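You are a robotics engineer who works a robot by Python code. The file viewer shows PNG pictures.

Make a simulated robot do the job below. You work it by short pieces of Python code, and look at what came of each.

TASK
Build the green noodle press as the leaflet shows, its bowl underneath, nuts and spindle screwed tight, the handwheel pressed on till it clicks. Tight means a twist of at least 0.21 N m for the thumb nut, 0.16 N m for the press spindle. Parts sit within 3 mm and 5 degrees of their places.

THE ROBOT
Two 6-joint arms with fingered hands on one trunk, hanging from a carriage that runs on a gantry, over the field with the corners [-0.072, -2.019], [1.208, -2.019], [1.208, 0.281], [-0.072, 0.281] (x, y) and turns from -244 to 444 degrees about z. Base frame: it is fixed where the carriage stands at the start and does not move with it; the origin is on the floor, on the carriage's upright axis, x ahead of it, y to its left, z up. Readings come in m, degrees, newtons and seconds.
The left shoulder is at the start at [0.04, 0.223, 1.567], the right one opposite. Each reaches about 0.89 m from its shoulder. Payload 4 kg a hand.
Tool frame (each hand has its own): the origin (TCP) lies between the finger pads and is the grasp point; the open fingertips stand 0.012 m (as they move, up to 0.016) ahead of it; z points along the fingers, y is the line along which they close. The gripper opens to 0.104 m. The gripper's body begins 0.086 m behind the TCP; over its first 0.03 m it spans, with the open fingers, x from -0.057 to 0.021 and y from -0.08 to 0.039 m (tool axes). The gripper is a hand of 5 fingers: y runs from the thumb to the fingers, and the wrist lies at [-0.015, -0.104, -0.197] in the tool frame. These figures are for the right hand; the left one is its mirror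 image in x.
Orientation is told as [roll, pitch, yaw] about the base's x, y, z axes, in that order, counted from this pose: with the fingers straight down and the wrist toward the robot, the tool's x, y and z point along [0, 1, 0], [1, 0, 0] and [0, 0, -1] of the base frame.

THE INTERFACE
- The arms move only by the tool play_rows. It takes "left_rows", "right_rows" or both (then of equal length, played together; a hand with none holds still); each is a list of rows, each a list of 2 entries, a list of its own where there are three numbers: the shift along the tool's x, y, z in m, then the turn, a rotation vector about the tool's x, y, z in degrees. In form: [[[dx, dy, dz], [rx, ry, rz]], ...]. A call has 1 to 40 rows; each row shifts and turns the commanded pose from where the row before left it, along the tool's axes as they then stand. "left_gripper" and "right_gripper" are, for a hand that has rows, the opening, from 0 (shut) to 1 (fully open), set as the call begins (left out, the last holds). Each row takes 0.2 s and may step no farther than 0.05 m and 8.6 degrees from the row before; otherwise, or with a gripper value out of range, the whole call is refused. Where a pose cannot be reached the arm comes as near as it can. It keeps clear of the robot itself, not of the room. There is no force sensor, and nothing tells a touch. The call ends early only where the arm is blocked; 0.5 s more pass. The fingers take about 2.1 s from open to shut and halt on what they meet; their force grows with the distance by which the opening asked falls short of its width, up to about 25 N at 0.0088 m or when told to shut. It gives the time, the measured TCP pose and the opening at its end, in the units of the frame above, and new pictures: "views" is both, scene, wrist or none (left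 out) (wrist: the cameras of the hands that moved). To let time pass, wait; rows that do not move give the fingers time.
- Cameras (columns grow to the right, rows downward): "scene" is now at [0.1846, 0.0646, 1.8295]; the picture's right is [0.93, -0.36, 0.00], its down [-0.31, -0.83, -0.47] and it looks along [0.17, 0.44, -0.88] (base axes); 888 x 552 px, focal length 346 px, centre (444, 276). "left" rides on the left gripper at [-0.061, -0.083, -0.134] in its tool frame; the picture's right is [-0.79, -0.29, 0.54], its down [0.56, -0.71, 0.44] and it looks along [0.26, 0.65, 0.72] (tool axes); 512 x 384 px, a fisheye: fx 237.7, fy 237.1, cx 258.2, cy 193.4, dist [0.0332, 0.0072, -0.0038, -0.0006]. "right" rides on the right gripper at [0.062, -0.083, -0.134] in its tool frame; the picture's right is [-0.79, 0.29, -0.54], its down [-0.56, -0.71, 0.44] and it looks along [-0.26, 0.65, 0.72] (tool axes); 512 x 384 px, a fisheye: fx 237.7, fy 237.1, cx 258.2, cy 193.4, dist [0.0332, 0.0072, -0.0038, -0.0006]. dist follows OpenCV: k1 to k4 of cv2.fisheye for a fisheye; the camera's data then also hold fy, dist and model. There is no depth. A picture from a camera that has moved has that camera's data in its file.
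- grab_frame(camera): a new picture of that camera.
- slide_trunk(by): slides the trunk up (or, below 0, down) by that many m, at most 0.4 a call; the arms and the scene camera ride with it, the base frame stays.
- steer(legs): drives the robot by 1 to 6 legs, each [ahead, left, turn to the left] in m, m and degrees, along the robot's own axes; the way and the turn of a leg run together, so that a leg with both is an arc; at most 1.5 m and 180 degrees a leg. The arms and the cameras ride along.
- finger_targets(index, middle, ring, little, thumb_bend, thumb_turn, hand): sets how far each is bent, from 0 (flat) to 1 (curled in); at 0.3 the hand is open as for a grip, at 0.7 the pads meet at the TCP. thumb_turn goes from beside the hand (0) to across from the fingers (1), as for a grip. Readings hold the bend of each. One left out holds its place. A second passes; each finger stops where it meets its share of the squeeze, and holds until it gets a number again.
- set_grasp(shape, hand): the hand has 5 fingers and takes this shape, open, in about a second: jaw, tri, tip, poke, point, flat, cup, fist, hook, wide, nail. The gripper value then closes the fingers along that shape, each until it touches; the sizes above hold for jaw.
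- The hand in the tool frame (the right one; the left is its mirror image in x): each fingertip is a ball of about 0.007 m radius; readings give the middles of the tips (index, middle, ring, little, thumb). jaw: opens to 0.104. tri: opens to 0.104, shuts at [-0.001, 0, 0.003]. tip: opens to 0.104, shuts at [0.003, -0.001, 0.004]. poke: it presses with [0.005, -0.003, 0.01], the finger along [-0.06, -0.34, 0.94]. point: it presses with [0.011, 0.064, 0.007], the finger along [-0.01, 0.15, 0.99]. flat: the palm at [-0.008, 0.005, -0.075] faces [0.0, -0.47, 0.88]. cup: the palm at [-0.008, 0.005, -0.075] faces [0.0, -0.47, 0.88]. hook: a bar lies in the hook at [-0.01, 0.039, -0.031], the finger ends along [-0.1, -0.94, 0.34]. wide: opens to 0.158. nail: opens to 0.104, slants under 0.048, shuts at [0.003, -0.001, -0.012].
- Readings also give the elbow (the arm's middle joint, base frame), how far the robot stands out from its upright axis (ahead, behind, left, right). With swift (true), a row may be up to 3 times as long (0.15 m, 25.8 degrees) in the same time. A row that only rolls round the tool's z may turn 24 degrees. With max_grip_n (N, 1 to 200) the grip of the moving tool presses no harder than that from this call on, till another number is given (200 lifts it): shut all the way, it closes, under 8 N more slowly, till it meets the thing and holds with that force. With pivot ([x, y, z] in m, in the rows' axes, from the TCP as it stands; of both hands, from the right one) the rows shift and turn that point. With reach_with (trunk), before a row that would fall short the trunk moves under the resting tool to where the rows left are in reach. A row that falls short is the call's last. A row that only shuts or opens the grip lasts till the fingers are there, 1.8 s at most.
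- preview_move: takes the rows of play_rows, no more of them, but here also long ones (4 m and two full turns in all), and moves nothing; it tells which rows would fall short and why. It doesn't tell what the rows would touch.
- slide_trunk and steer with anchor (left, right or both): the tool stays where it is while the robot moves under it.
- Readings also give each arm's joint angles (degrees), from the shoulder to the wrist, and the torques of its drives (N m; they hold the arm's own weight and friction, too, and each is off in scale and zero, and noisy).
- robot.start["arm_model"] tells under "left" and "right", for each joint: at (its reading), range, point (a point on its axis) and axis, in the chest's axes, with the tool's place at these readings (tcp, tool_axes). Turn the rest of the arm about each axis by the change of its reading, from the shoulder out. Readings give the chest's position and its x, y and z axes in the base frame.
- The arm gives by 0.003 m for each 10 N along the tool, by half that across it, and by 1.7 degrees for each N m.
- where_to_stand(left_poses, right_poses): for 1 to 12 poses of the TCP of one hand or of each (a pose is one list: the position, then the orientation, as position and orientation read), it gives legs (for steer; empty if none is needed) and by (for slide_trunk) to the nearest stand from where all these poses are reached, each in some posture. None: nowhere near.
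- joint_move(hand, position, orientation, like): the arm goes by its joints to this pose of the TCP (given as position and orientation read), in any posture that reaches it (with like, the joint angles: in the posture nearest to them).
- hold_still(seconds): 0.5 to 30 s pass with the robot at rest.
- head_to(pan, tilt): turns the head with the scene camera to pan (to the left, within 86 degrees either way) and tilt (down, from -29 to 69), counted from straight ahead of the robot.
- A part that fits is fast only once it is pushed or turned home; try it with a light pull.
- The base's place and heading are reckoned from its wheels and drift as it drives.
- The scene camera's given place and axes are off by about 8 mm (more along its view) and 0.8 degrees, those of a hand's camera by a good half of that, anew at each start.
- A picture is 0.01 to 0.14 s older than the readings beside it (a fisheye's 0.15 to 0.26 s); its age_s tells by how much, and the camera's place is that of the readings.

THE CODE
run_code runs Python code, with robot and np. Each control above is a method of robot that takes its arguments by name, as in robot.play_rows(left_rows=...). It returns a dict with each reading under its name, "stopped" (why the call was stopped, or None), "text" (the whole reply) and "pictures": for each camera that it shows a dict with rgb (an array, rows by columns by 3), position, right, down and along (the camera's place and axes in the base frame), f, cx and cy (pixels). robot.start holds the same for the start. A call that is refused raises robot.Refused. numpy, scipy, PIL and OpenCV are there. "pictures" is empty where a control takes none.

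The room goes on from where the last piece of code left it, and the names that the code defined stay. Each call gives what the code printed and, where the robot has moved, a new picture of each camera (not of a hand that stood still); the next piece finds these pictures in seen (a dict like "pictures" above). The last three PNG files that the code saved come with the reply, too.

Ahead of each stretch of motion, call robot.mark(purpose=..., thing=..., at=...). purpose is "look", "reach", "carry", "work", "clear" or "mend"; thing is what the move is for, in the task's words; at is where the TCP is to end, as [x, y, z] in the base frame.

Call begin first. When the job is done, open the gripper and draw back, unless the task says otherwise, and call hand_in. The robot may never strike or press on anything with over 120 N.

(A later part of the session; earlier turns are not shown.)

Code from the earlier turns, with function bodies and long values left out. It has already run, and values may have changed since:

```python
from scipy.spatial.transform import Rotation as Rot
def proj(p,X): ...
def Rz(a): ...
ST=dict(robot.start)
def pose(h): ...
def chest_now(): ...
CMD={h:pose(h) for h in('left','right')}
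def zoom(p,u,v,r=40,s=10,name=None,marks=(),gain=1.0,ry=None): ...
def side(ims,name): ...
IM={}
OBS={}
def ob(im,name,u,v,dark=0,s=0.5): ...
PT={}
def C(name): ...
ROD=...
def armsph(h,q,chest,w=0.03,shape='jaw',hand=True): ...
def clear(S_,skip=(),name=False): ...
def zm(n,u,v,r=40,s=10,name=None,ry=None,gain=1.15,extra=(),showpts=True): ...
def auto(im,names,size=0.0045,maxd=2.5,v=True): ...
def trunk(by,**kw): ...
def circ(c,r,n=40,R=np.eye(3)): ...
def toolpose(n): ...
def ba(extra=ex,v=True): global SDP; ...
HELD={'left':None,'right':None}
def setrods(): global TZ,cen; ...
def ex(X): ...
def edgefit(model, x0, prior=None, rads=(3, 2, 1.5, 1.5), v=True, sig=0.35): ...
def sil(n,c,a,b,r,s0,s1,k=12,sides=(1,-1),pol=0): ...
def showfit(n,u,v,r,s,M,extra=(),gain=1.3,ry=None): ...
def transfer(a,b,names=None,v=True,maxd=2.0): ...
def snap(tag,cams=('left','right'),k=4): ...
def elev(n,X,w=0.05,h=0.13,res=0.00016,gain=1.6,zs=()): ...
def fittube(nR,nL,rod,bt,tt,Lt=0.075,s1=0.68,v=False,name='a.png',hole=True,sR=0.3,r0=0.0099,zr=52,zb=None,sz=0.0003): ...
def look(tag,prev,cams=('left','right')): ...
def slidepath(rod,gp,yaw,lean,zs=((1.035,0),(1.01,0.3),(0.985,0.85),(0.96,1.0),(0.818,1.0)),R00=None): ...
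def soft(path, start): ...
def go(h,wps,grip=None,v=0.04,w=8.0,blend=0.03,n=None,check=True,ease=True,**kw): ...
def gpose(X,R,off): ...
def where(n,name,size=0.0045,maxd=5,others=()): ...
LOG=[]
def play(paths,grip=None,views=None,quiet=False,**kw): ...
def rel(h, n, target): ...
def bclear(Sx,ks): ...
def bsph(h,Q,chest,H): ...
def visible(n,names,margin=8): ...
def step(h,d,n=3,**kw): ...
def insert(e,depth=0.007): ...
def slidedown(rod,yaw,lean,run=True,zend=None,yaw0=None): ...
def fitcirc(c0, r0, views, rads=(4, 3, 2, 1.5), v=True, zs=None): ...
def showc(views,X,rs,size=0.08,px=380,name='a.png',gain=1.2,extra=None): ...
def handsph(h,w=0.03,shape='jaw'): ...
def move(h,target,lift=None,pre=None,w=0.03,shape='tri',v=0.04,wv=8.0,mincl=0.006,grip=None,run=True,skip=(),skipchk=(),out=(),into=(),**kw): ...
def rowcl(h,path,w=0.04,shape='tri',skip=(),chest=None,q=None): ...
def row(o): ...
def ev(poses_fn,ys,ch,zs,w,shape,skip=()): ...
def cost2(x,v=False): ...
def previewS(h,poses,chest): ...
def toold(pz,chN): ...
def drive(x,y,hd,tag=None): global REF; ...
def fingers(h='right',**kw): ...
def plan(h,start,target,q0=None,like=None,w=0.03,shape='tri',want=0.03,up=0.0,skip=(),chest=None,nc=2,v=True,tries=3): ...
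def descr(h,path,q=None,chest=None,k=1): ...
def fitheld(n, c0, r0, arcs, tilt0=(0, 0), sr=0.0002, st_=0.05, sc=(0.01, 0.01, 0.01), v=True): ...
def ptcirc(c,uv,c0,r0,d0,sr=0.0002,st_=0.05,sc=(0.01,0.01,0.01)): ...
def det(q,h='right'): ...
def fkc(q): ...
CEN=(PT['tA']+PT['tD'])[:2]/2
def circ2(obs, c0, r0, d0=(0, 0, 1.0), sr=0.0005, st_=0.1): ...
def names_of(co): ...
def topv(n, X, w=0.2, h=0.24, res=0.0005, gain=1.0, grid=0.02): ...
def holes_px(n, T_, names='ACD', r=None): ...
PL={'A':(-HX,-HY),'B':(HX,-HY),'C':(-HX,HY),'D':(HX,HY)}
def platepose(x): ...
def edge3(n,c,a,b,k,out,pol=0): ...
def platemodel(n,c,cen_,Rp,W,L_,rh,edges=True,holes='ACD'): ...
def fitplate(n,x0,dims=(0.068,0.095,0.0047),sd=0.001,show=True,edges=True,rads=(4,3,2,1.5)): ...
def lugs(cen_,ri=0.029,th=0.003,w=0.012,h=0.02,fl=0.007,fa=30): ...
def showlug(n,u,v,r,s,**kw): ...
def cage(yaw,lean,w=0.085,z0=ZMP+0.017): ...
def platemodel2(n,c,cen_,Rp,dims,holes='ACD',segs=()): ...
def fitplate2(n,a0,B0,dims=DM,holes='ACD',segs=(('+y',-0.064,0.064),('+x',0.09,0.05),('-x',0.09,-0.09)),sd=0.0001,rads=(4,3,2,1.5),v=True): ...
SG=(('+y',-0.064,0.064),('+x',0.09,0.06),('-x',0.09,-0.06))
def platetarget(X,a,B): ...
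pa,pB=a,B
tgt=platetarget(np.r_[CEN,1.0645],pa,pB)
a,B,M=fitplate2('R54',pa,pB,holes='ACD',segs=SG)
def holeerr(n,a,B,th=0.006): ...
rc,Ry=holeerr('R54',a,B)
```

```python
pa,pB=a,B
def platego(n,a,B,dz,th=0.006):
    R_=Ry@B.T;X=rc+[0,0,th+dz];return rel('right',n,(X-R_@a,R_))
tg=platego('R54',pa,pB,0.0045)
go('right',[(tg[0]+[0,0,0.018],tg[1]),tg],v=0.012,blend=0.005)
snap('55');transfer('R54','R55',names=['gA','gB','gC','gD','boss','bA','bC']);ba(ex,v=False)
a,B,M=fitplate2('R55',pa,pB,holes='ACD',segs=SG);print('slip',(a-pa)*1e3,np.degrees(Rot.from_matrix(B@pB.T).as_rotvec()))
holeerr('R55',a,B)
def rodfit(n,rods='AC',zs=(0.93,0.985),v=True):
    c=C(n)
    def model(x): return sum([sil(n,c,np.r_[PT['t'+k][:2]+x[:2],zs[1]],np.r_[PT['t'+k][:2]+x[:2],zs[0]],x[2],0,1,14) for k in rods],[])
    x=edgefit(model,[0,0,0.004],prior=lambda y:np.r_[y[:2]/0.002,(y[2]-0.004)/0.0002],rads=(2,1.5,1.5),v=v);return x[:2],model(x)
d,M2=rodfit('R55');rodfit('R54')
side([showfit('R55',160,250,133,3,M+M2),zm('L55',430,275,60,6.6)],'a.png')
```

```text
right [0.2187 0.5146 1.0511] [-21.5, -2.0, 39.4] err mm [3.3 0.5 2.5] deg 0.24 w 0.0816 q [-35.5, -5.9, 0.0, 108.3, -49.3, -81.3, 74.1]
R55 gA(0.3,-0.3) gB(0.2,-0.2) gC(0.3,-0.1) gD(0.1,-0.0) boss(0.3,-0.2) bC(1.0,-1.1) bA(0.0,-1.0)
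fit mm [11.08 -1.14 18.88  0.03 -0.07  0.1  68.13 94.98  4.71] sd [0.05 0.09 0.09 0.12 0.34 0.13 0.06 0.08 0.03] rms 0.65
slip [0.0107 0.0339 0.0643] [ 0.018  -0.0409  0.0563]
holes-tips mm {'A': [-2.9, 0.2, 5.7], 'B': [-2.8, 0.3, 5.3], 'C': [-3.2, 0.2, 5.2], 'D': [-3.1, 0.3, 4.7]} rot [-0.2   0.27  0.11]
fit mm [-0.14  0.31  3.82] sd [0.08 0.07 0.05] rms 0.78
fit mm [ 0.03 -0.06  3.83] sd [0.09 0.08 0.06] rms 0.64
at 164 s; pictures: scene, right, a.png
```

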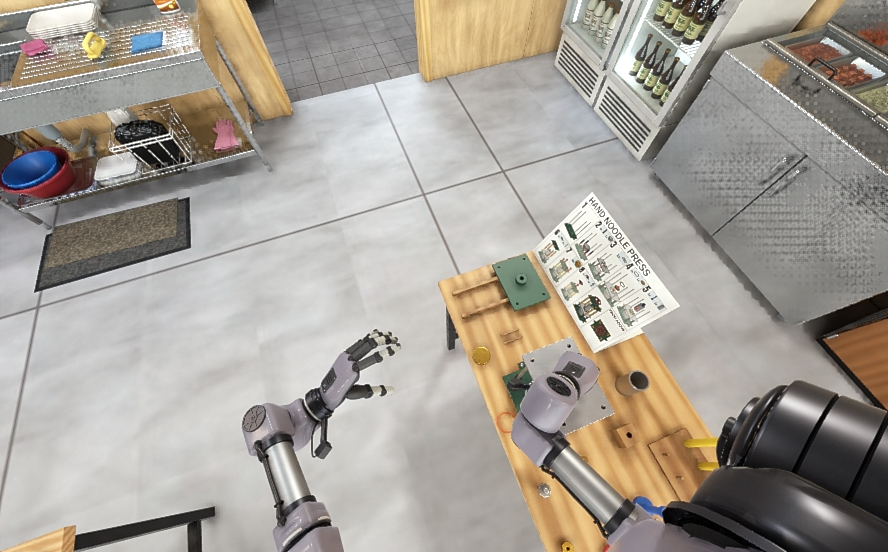

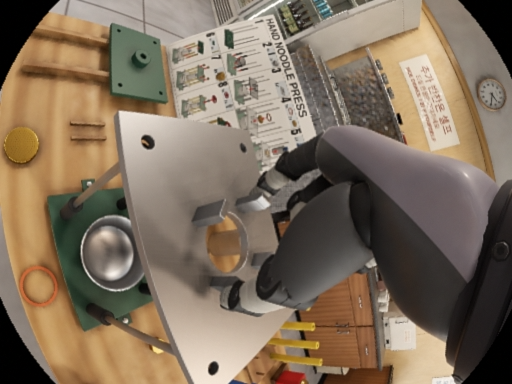

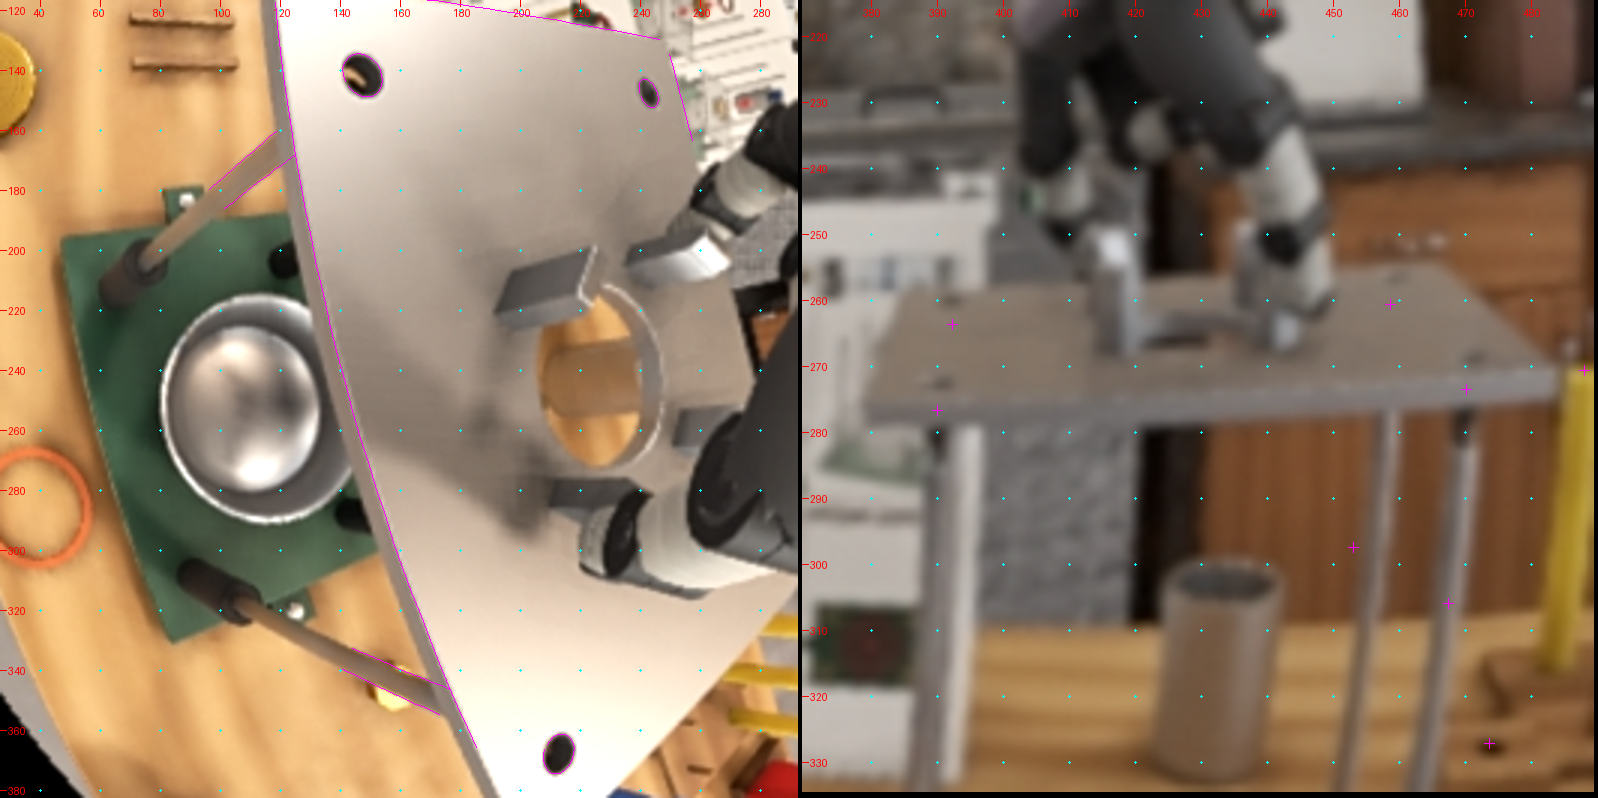

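```python
pa,pB=a,B
step('right',[0.0028,0.0,-0.0025],2)
snap('56');transfer('R55','R56',names=['gA','gB','gC','gD','boss','bA','bC']);ba(ex,v=False)
a,B,M=fitplate2('R56',pa,pB,holes='ACD',segs=SG);print('slip',(a-pa)*1e3,np.degrees(Rot.from_matrix(B@pB.T).as_rotvec()))
holeerr('R56',a,B);d,M2=rodfit('R56',zs=(0.93,0.98))
side([showfit('R56',160,250,133,3,M+M2),zoom(IM['R56'],147,142,14,14,gain=1.5),zoom(IM['R56'],213,368,14,14,gain=1.5)],'a.png')
```

```text
right [0.2205 0.5138 1.0482] [-21.5, -2.0, 39.4] err mm [ 2.3 -0.3  2.1] deg 0.24 w 0.0816 q [-35.5, -5.3, 0.0, 107.8, -48.8, -81.1, 74.6]
R56 gA(0.0,0.7) gB(0.0,0.6) gC(-0.1,0.5) gD(0.0,0.4) boss(-0.0,0.6) bC(-0.1,1.2) bA(0.3,0.9)
fit mm [10.74 -1.25 18.97 -0.29 -1.77  0.17 68.05 95.02  4.73] sd [0.05 0.09 0.1  0.12 0.37 0.13 0.06 0.08 0.04] rms 0.69
slip [-0.3379 -0.1064  0.0943] [-0.1643 -1.0113  0.0958]
holes-tips mm {'A': [0.2, 0.5, 2.4], 'B': [0.3, 0.7, 3.5], 'C': [-0.1, 0.5, 0.4], 'D': [0.0, 0.6, 1.4]} rot [-0.8  -0.58  0.11]
fit mm [-0.32 -0.33  3.8 ] sd [0.07 0.07 0.05] rms 0.47
at 164 s; pictures: scene, right, a.png
```

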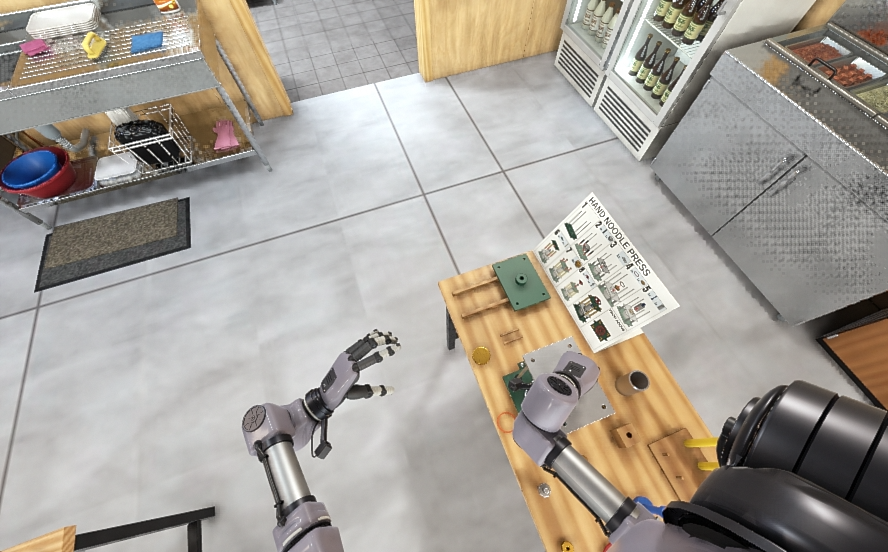

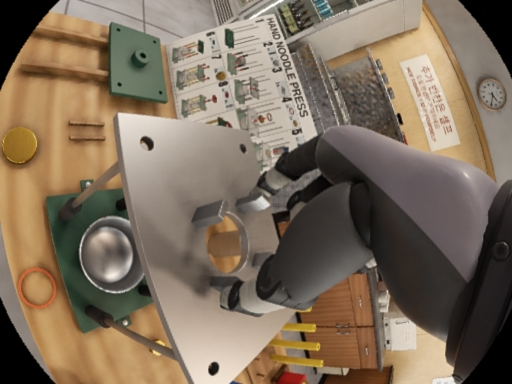

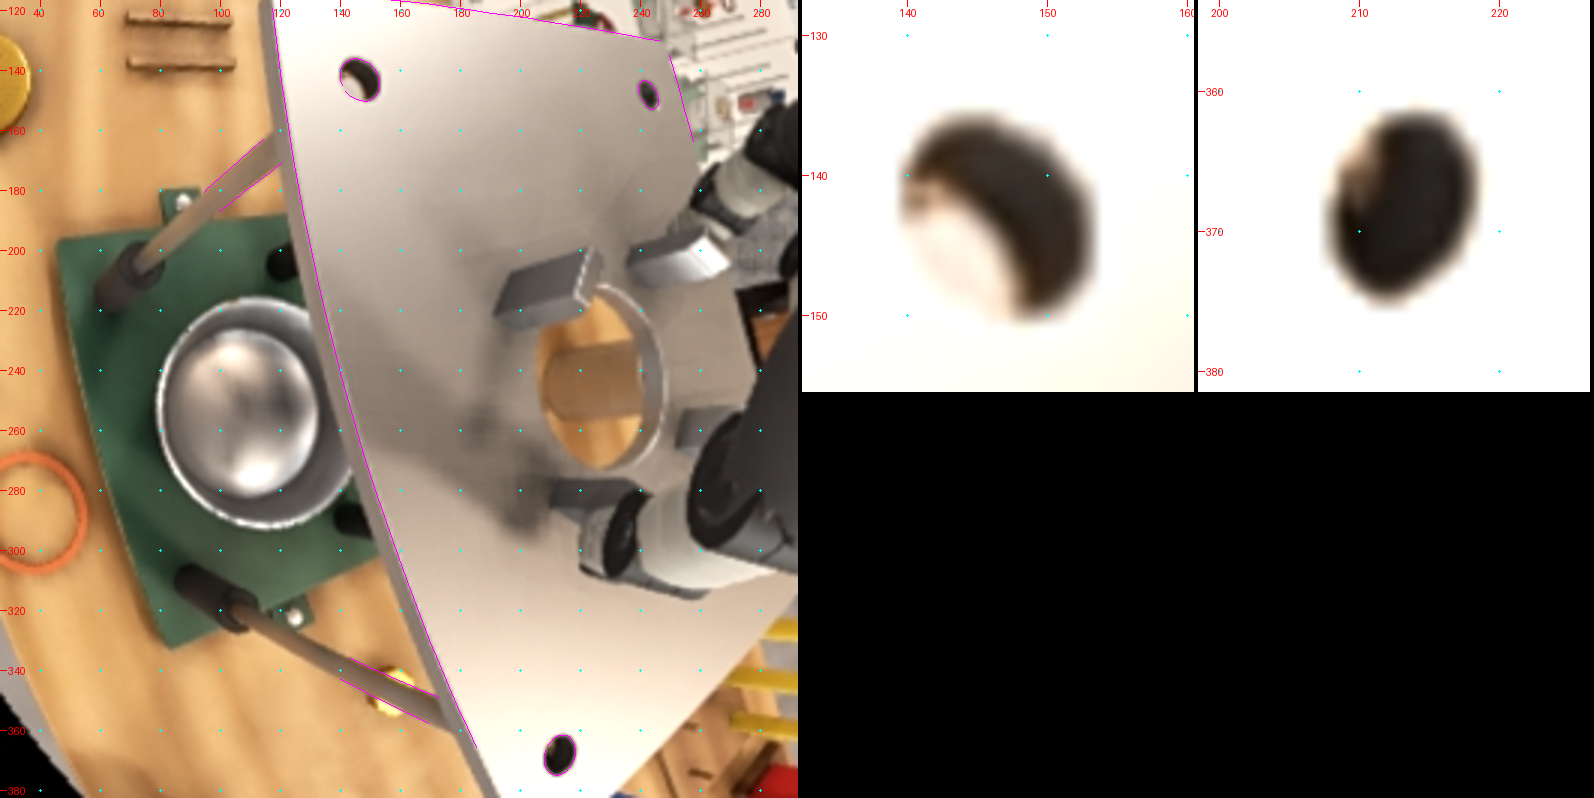

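```python
p,R=CMD['right'];l=np.array([-0.0003,-0.0007,0])
play({'right':[(p+l-[0,0,d],R) for d in(0.001,0.004,0.007,0.010)]})
snap('57');transfer('R56','R57',names=['gA','gB','gC','gD','boss','bA','bC']);ba(ex,v=False)
a,B,M=fitplate2('R57',a,B,holes='ACD',segs=SG);print('slip',(a-pa)*1e3,np.degrees(Rot.from_matrix(B@pB.T).as_rotvec()))
holeerr('R57',a,B);print(ST['right_joint torques'],LOG[-2]['tq'])
side([zoom(IM['R57'],190,250,133,3),zm('L57',430,275,60,6.6,showpts=False)],'a.png')
```

```text
right [0.2219 0.5136 1.0381] [-21.6, -2.1, 38.9] err mm [4.  0.2 2. ] deg 0.30 w 0.0815 q [-35.0, -5.0, 0.0, 105.5, -48.6, -80.3, 76.3]
R57 gA(0.3,0.3) gB(0.1,0.1) gC(0.2,0.5) gD(0.2,0.4) boss(0.2,0.3) bC(0.8,-0.3) bA(0.6,-0.9)
fit mm [11.25 -1.27 18.36 -0.09  3.19  0.04 68.08 94.95  4.88] sd [0.07 0.11 0.16 0.17 0.49 0.2  0.07 0.09 0.05] rms 0.9
slip [ 0.1695 -0.13   -0.5162] [-0.2132  0.817   0.1214]
holes-tips mm {'A': [-0.7, 0.9, -7.9], 'B': [-0.6, 0.4, -8.6], 'C': [0.0, 0.9, -6.3], 'D': [0.2, 0.3, -7.2]} rot [ 0.56  0.49 -0.29]
[-1.01, 1.5, -0.11, 8.23, -2.19, -0.27, 0.38] [-1.81  1.18  0.02  8.   -2.13 -0.21  0.41]
at 166 s; pictures: scene, right, a.png
```

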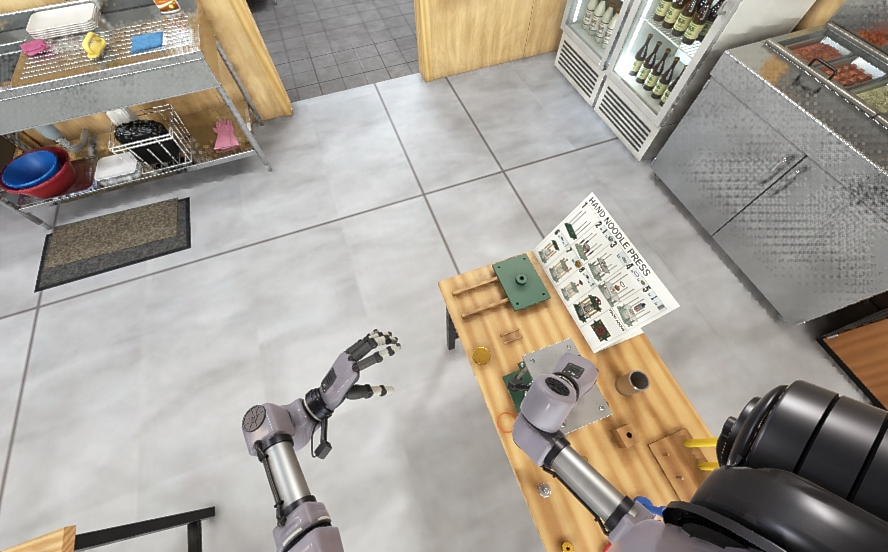

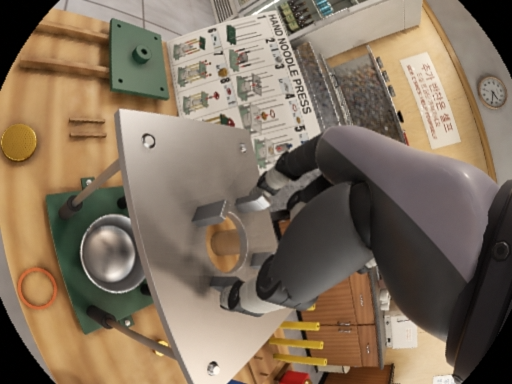

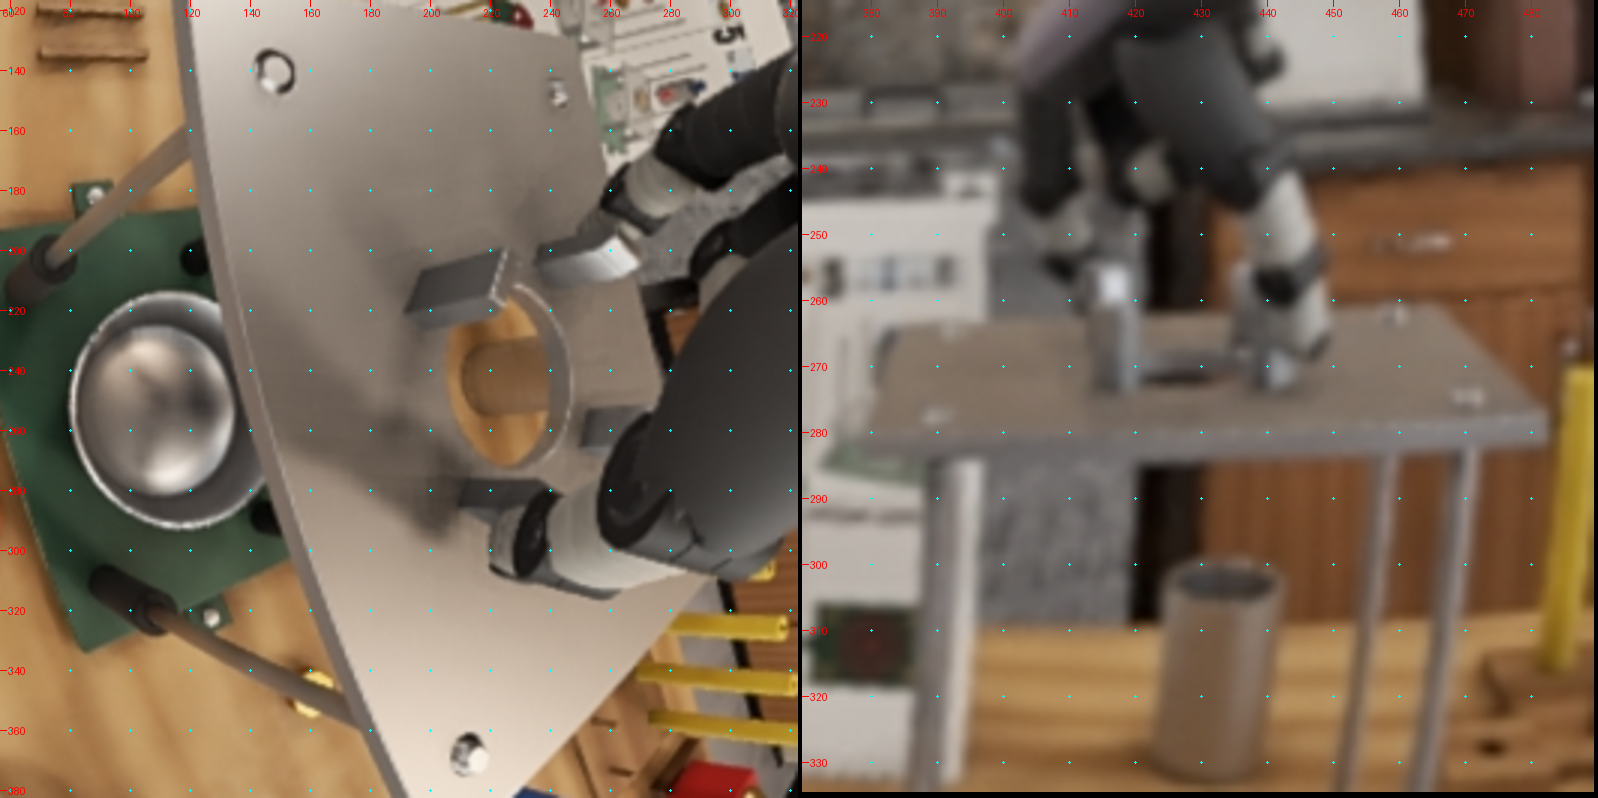

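```python
HELD['right']=None
def trunkcl(by,w=0.085,shape='tri',skip=(),n=10):
    o=[]
    for dz in np.linspace(0,by,n):
        ch=np.array(chest_now());ch[2]+=dz
        a_=clear(armsph('right',np.array(ST['right_joint angles']),ch,w,shape),skip,name=True);b_=clear(armsph('left',np.array(ST['left_joint angles']),ch,0.104,'jaw'),name=True);o.append((round(a_[0]*1e3),a_[1],round(b_[0]*1e3),b_[1]))
    print(o);return min(min(x[0],x[2]) for x in o)
assert trunkcl(-0.185,skip=('bowl',))>10
trunk(-0.178)
snap('58');print(ST['right_fingertips'],ST['right_joint torques'])
a,B,M=fitplate2('R58',a,B,holes='',segs=SG);print('slip',(a-pa)*1e3,np.degrees(Rot.from_matrix(B@pB.T).as_rotvec()))
side([zm('R58',200,215,168,2.35),zm('L58',430,275,60,6.6,showpts=False)],'a.png')
```

```text
[(33, 'D', 331, 'C'), (26, 'D', 325, 'table'), (21, 'D', 305, 'table'), (20, 'D', 284, 'table'), (20, 'D', 264, 'table'), (20, 'D', 243, 'table'), (20, 'D', 223, 'table'), (19, 'A', 202, 'table'), (19, 'A', 181, 'table'), (19, 'A', 161, 'table')]
trunk [-0.0677, 0.249, 1.4337] -0.17769999999999997
left [-0.145   0.662   0.9648] [-50.2, -50.5, 56.6] err mm [1.  0.2 1.7] deg 0.29 w 0.1037 q [19.8, -8.2, 0.0, 55.3, 90.2, -90.9, -75.1]
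right [0.2202 0.5143 0.8607] [-21.6, -2.1, 38.9] err mm [2.3 0.9 2.6] deg 0.30 w 0.0815 q [-35.1, -5.1, 0.0, 105.8, -48.7, -80.4, 76.1]
[[0.0086, 0.0394, 0.0047], [-0.0103, -0.0022, -0.058], [-0.0266, -0.004, -0.0643], [-0.0423, -0.007, -0.0712], [-0.0001, -0.0422, 0.0042]] [-1.28, 1.08, -0.49, 7.81, -2.14, -0.24, 0.3]
fit mm [ 7.76 -7.09 14.09 -0.36  3.17 -1.61 68.1  95.    4.7 ] sd [1.15 2.67 1.33 0.31 3.57 1.32 0.1  0.1  0.1 ] rms 0.66
slip [-3.3171 -5.9466 -4.7839] [-0.4132  2.6334 -0.8004]
at 168 s; pictures: scene, right, left, a.png
```

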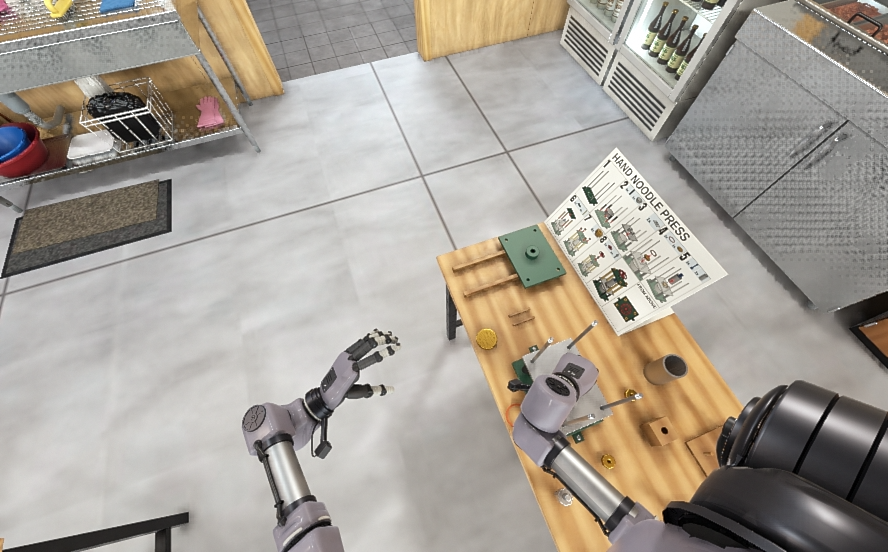

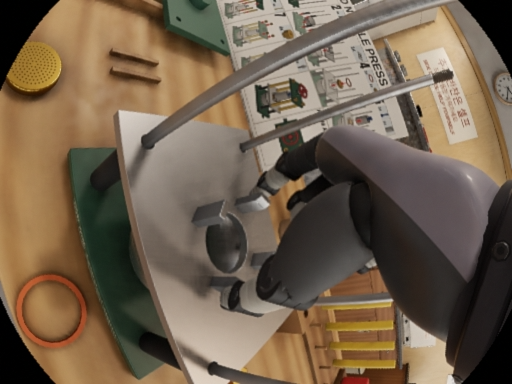

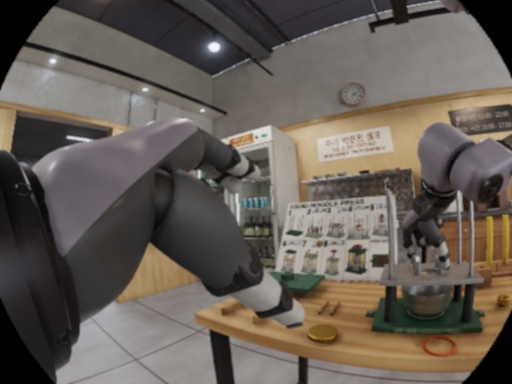

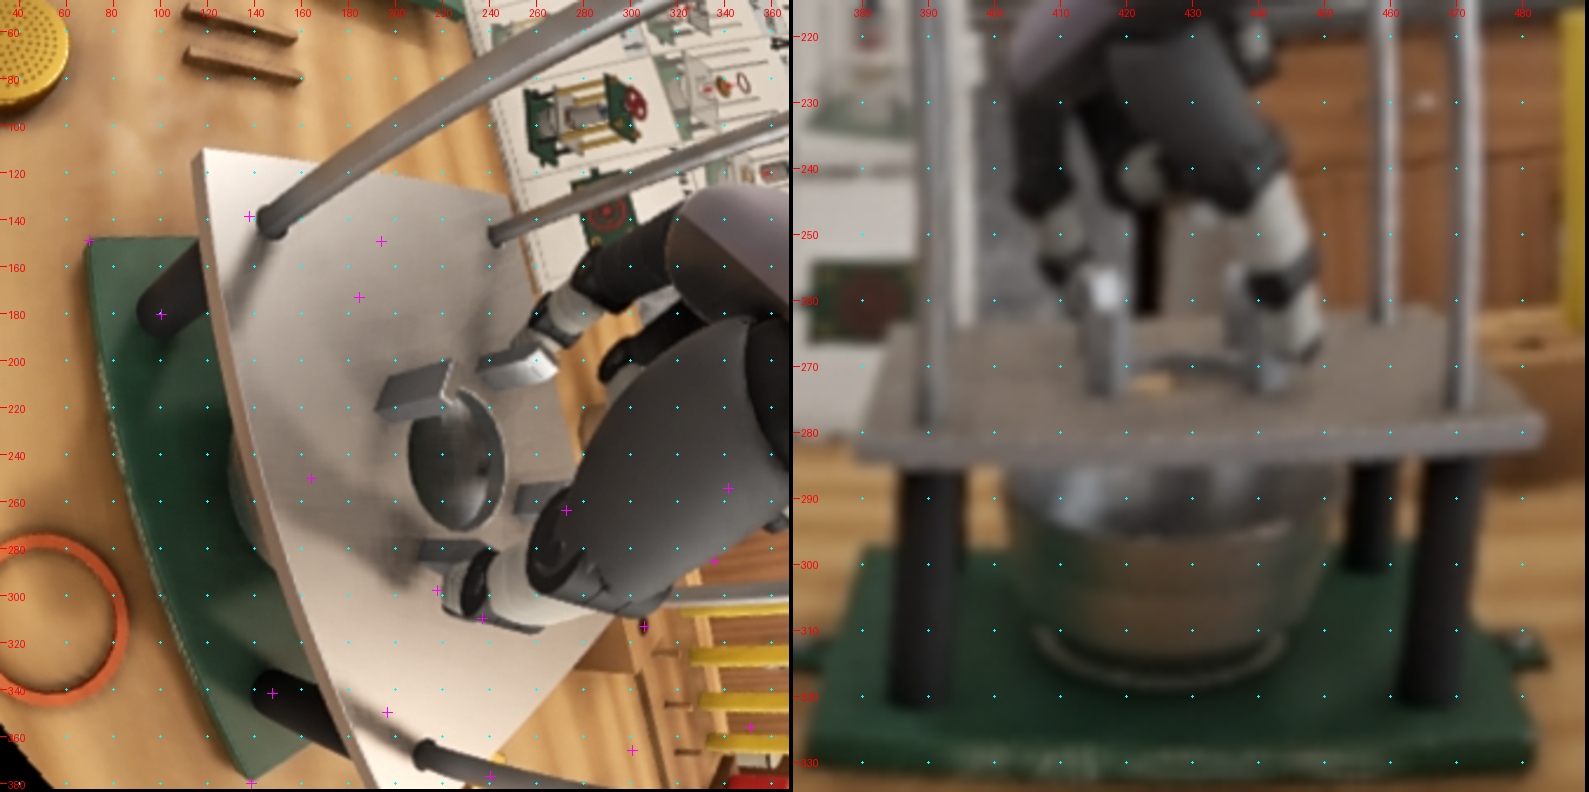

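```python
step('right',[0,0,-0.0095],3);print(ST['right_joint torques'],ST['right_fingertips'])
snap('59');ob('R59','bC',*proj(C('R59'),PT['bC']));OBS.pop(('R59','bC'))
side([zm('R59',200,215,168,2.35),zm('L59',430,280,60,6.6,showpts=False)],'a.png')
side([zm('R59',40,75,36,11,showpts=False),zm('R59',55,312,45,8.8,showpts=False)],'b.png')
```

```text
right [0.2203 0.5151 0.8576] [-21.5, -2.5, 38.8] err mm [2.4 1.7 9. ] deg 0.56 w 0.079 q [-34.6, -5.0, 0.0, 104.6, -49.0, -80.2, 76.9]
[-1.9, -0.29, -0.03, 3.3, 0.34, 0.89, 0.38] [[0.0085, 0.0382, 0.0053], [-0.0103, -0.0022, -0.058], [-0.0266, -0.004, -0.0643], [-0.0423, -0.007, -0.0712], [-0.0016, -0.0433, 0.0034]]
at 169 s; pictures: scene, right, a.png, b.png
```

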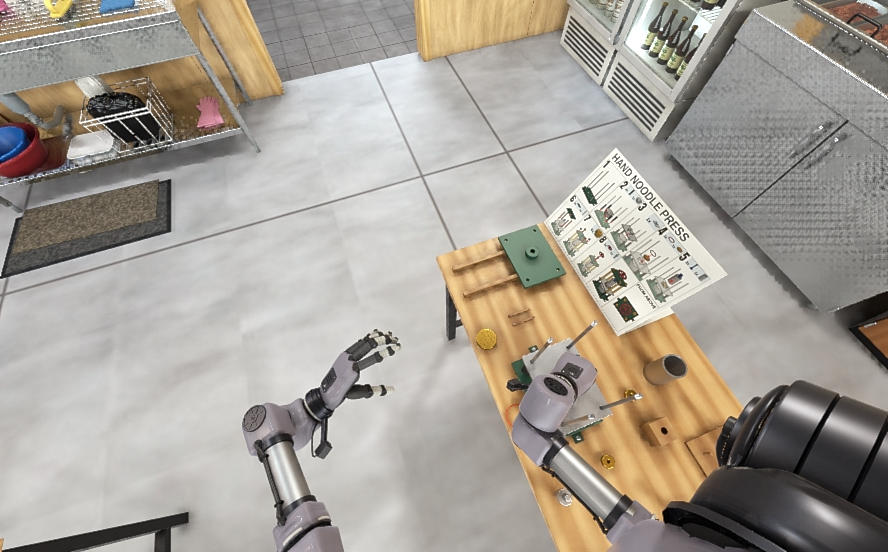

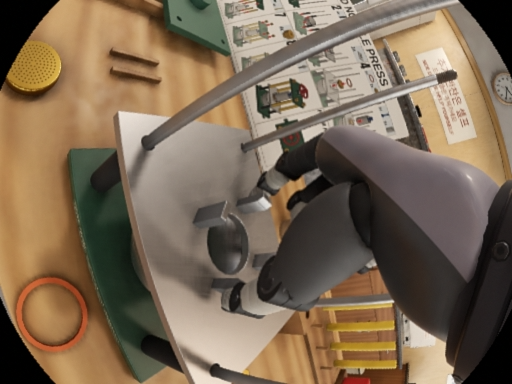

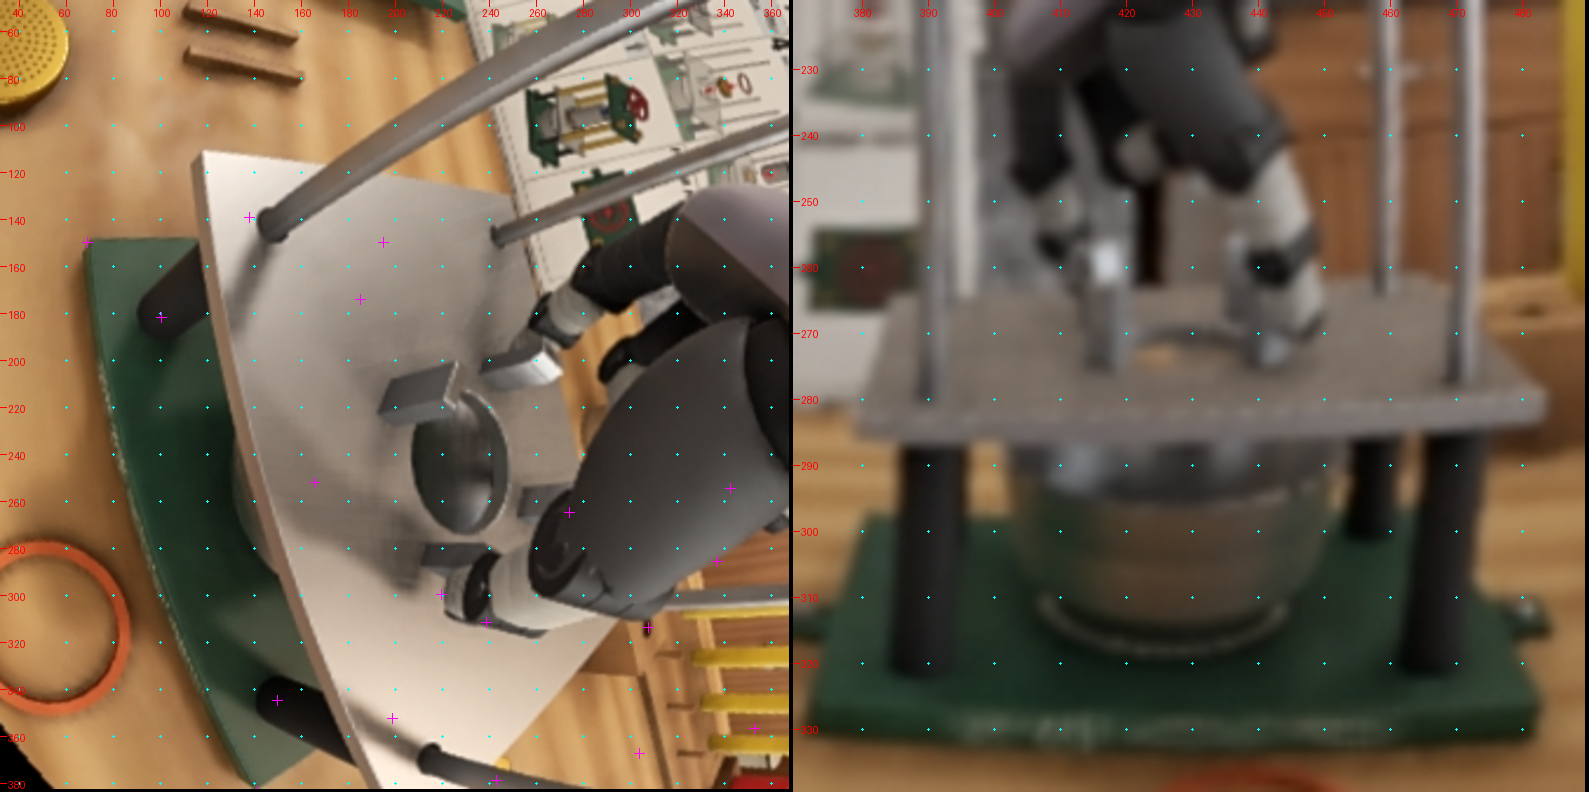

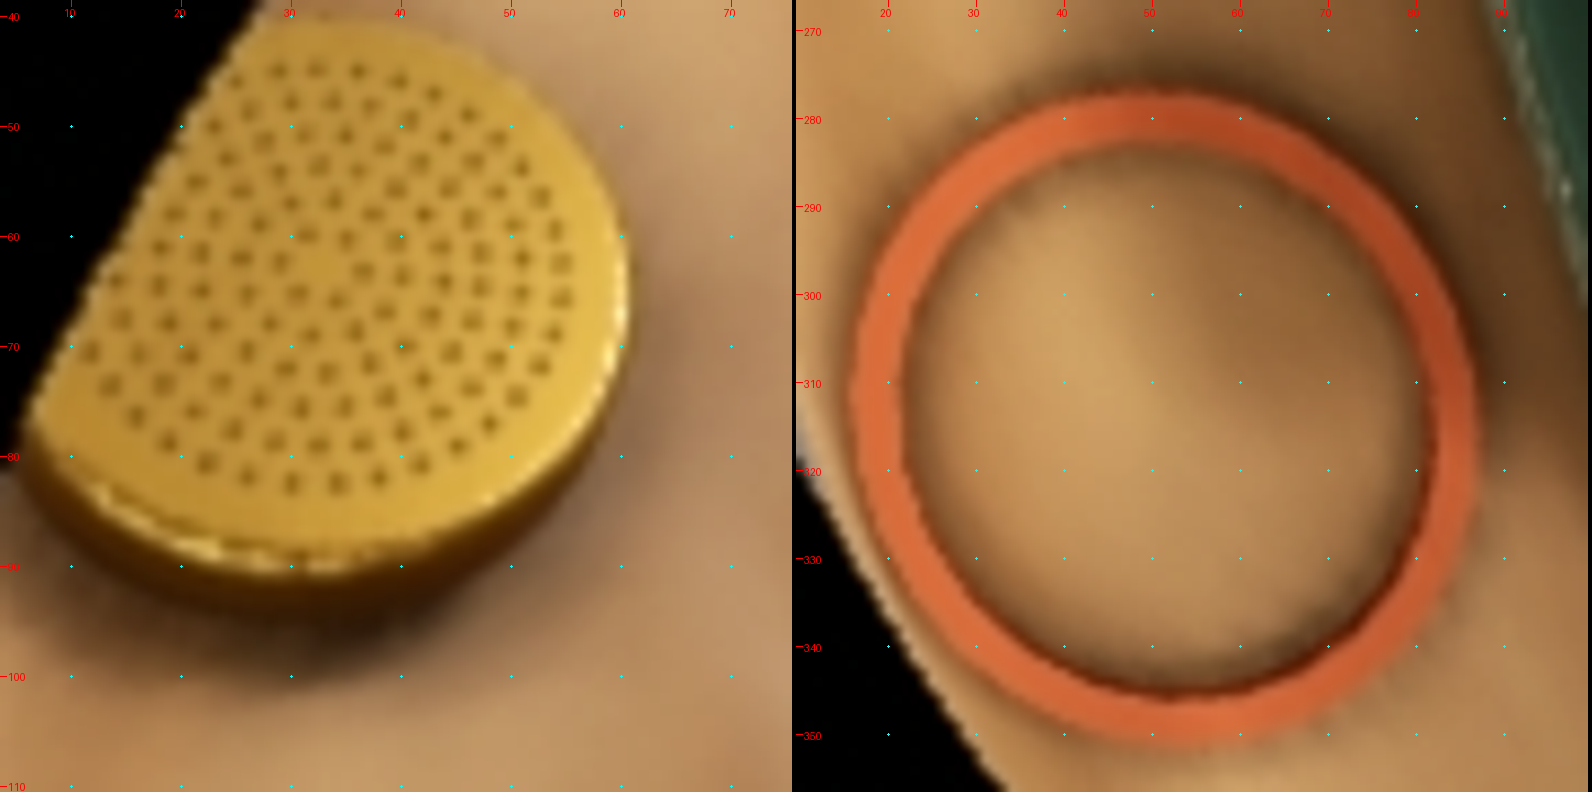

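```python
def cyltop(n,xy,z,r): return proj(C(n),circ(np.r_[xy,z],r,30))
ims=[]
for n,k in(('R43','C'),('R43','A'),('R43','D')):
    uv=proj(C(n),np.r_[ROD[k],0.8265]);ims.append(zoom(IM[n],*uv,32,6,marks=[cyltop(n,ROD[k],z,0.01) for z in(0.8265,0.8305)],gain=2.2))
side(ims,'a.png')
auto('L45',['gA','gB','boss'],v=True) if False else None
side([elev('L45',np.r_[ROD['C'],0.80],h=0.12),elev('L45',np.r_[ROD['A'],0.80],h=0.12),elev('L59',np.r_[ROD['C'],0.80],h=0.12),elev('L59',np.r_[ROD['A'],0.80],h=0.12),elev('L59',[0.15,0.516,0.80],h=0.12)],'b.png')
```

```text
at 169 s; pictures: a.png, b.png
```

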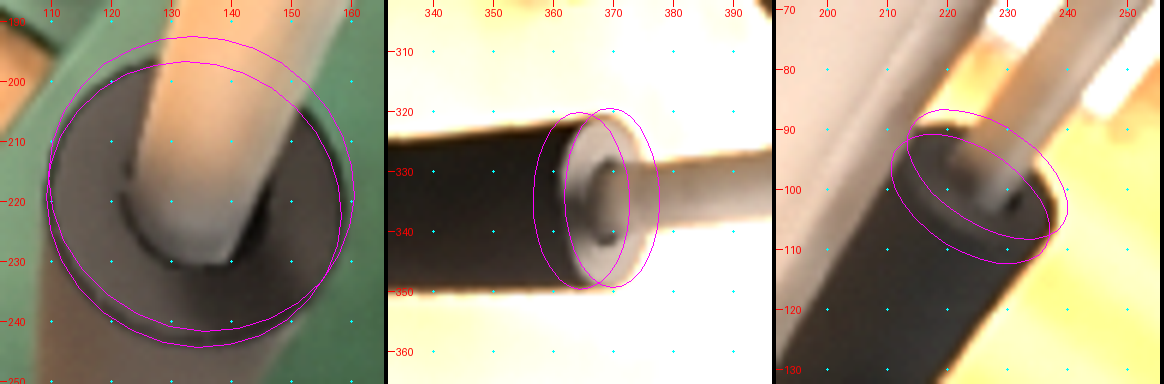

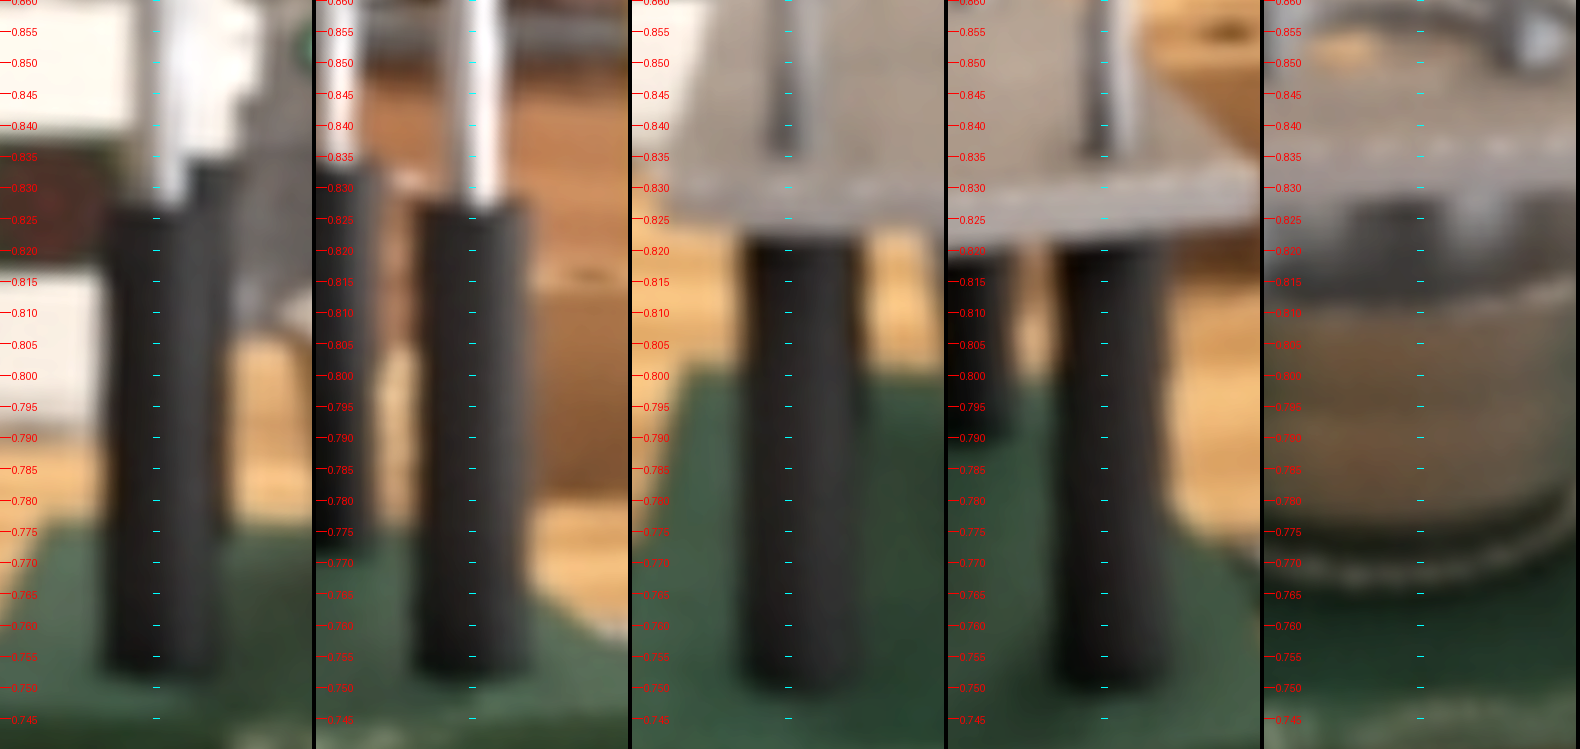

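```python
ob('R58','bC',69.0,149.0);ob('R58','bA',137.0,377.8,s=1);auto('R58',['gA','gB']);ba(ex,v=False)
side([topv(n,[0.108,0.70,0.749],w=0.09,h=0.09,res=0.00023,grid=0.01) for n in('R54','R55','R44','R40')],'a.png')
side([topv(n,[0.103,0.493,0.744],w=0.09,h=0.09,res=0.00023,grid=0.01) for n in('R54','R58','R39','R40')],'b.png')
side([elev('L45',[0.108,0.70,0.75],w=0.08,h=0.04,res=0.0001),elev('L45',[0.103,0.493,0.75],w=0.08,h=0.04,res=0.0001)],'c.png')
```

```text
R58 gA(-0.4,-0.0) gB(-0.4,-0.2)
at 169 s; pictures: a.png, b.png, c.png
```

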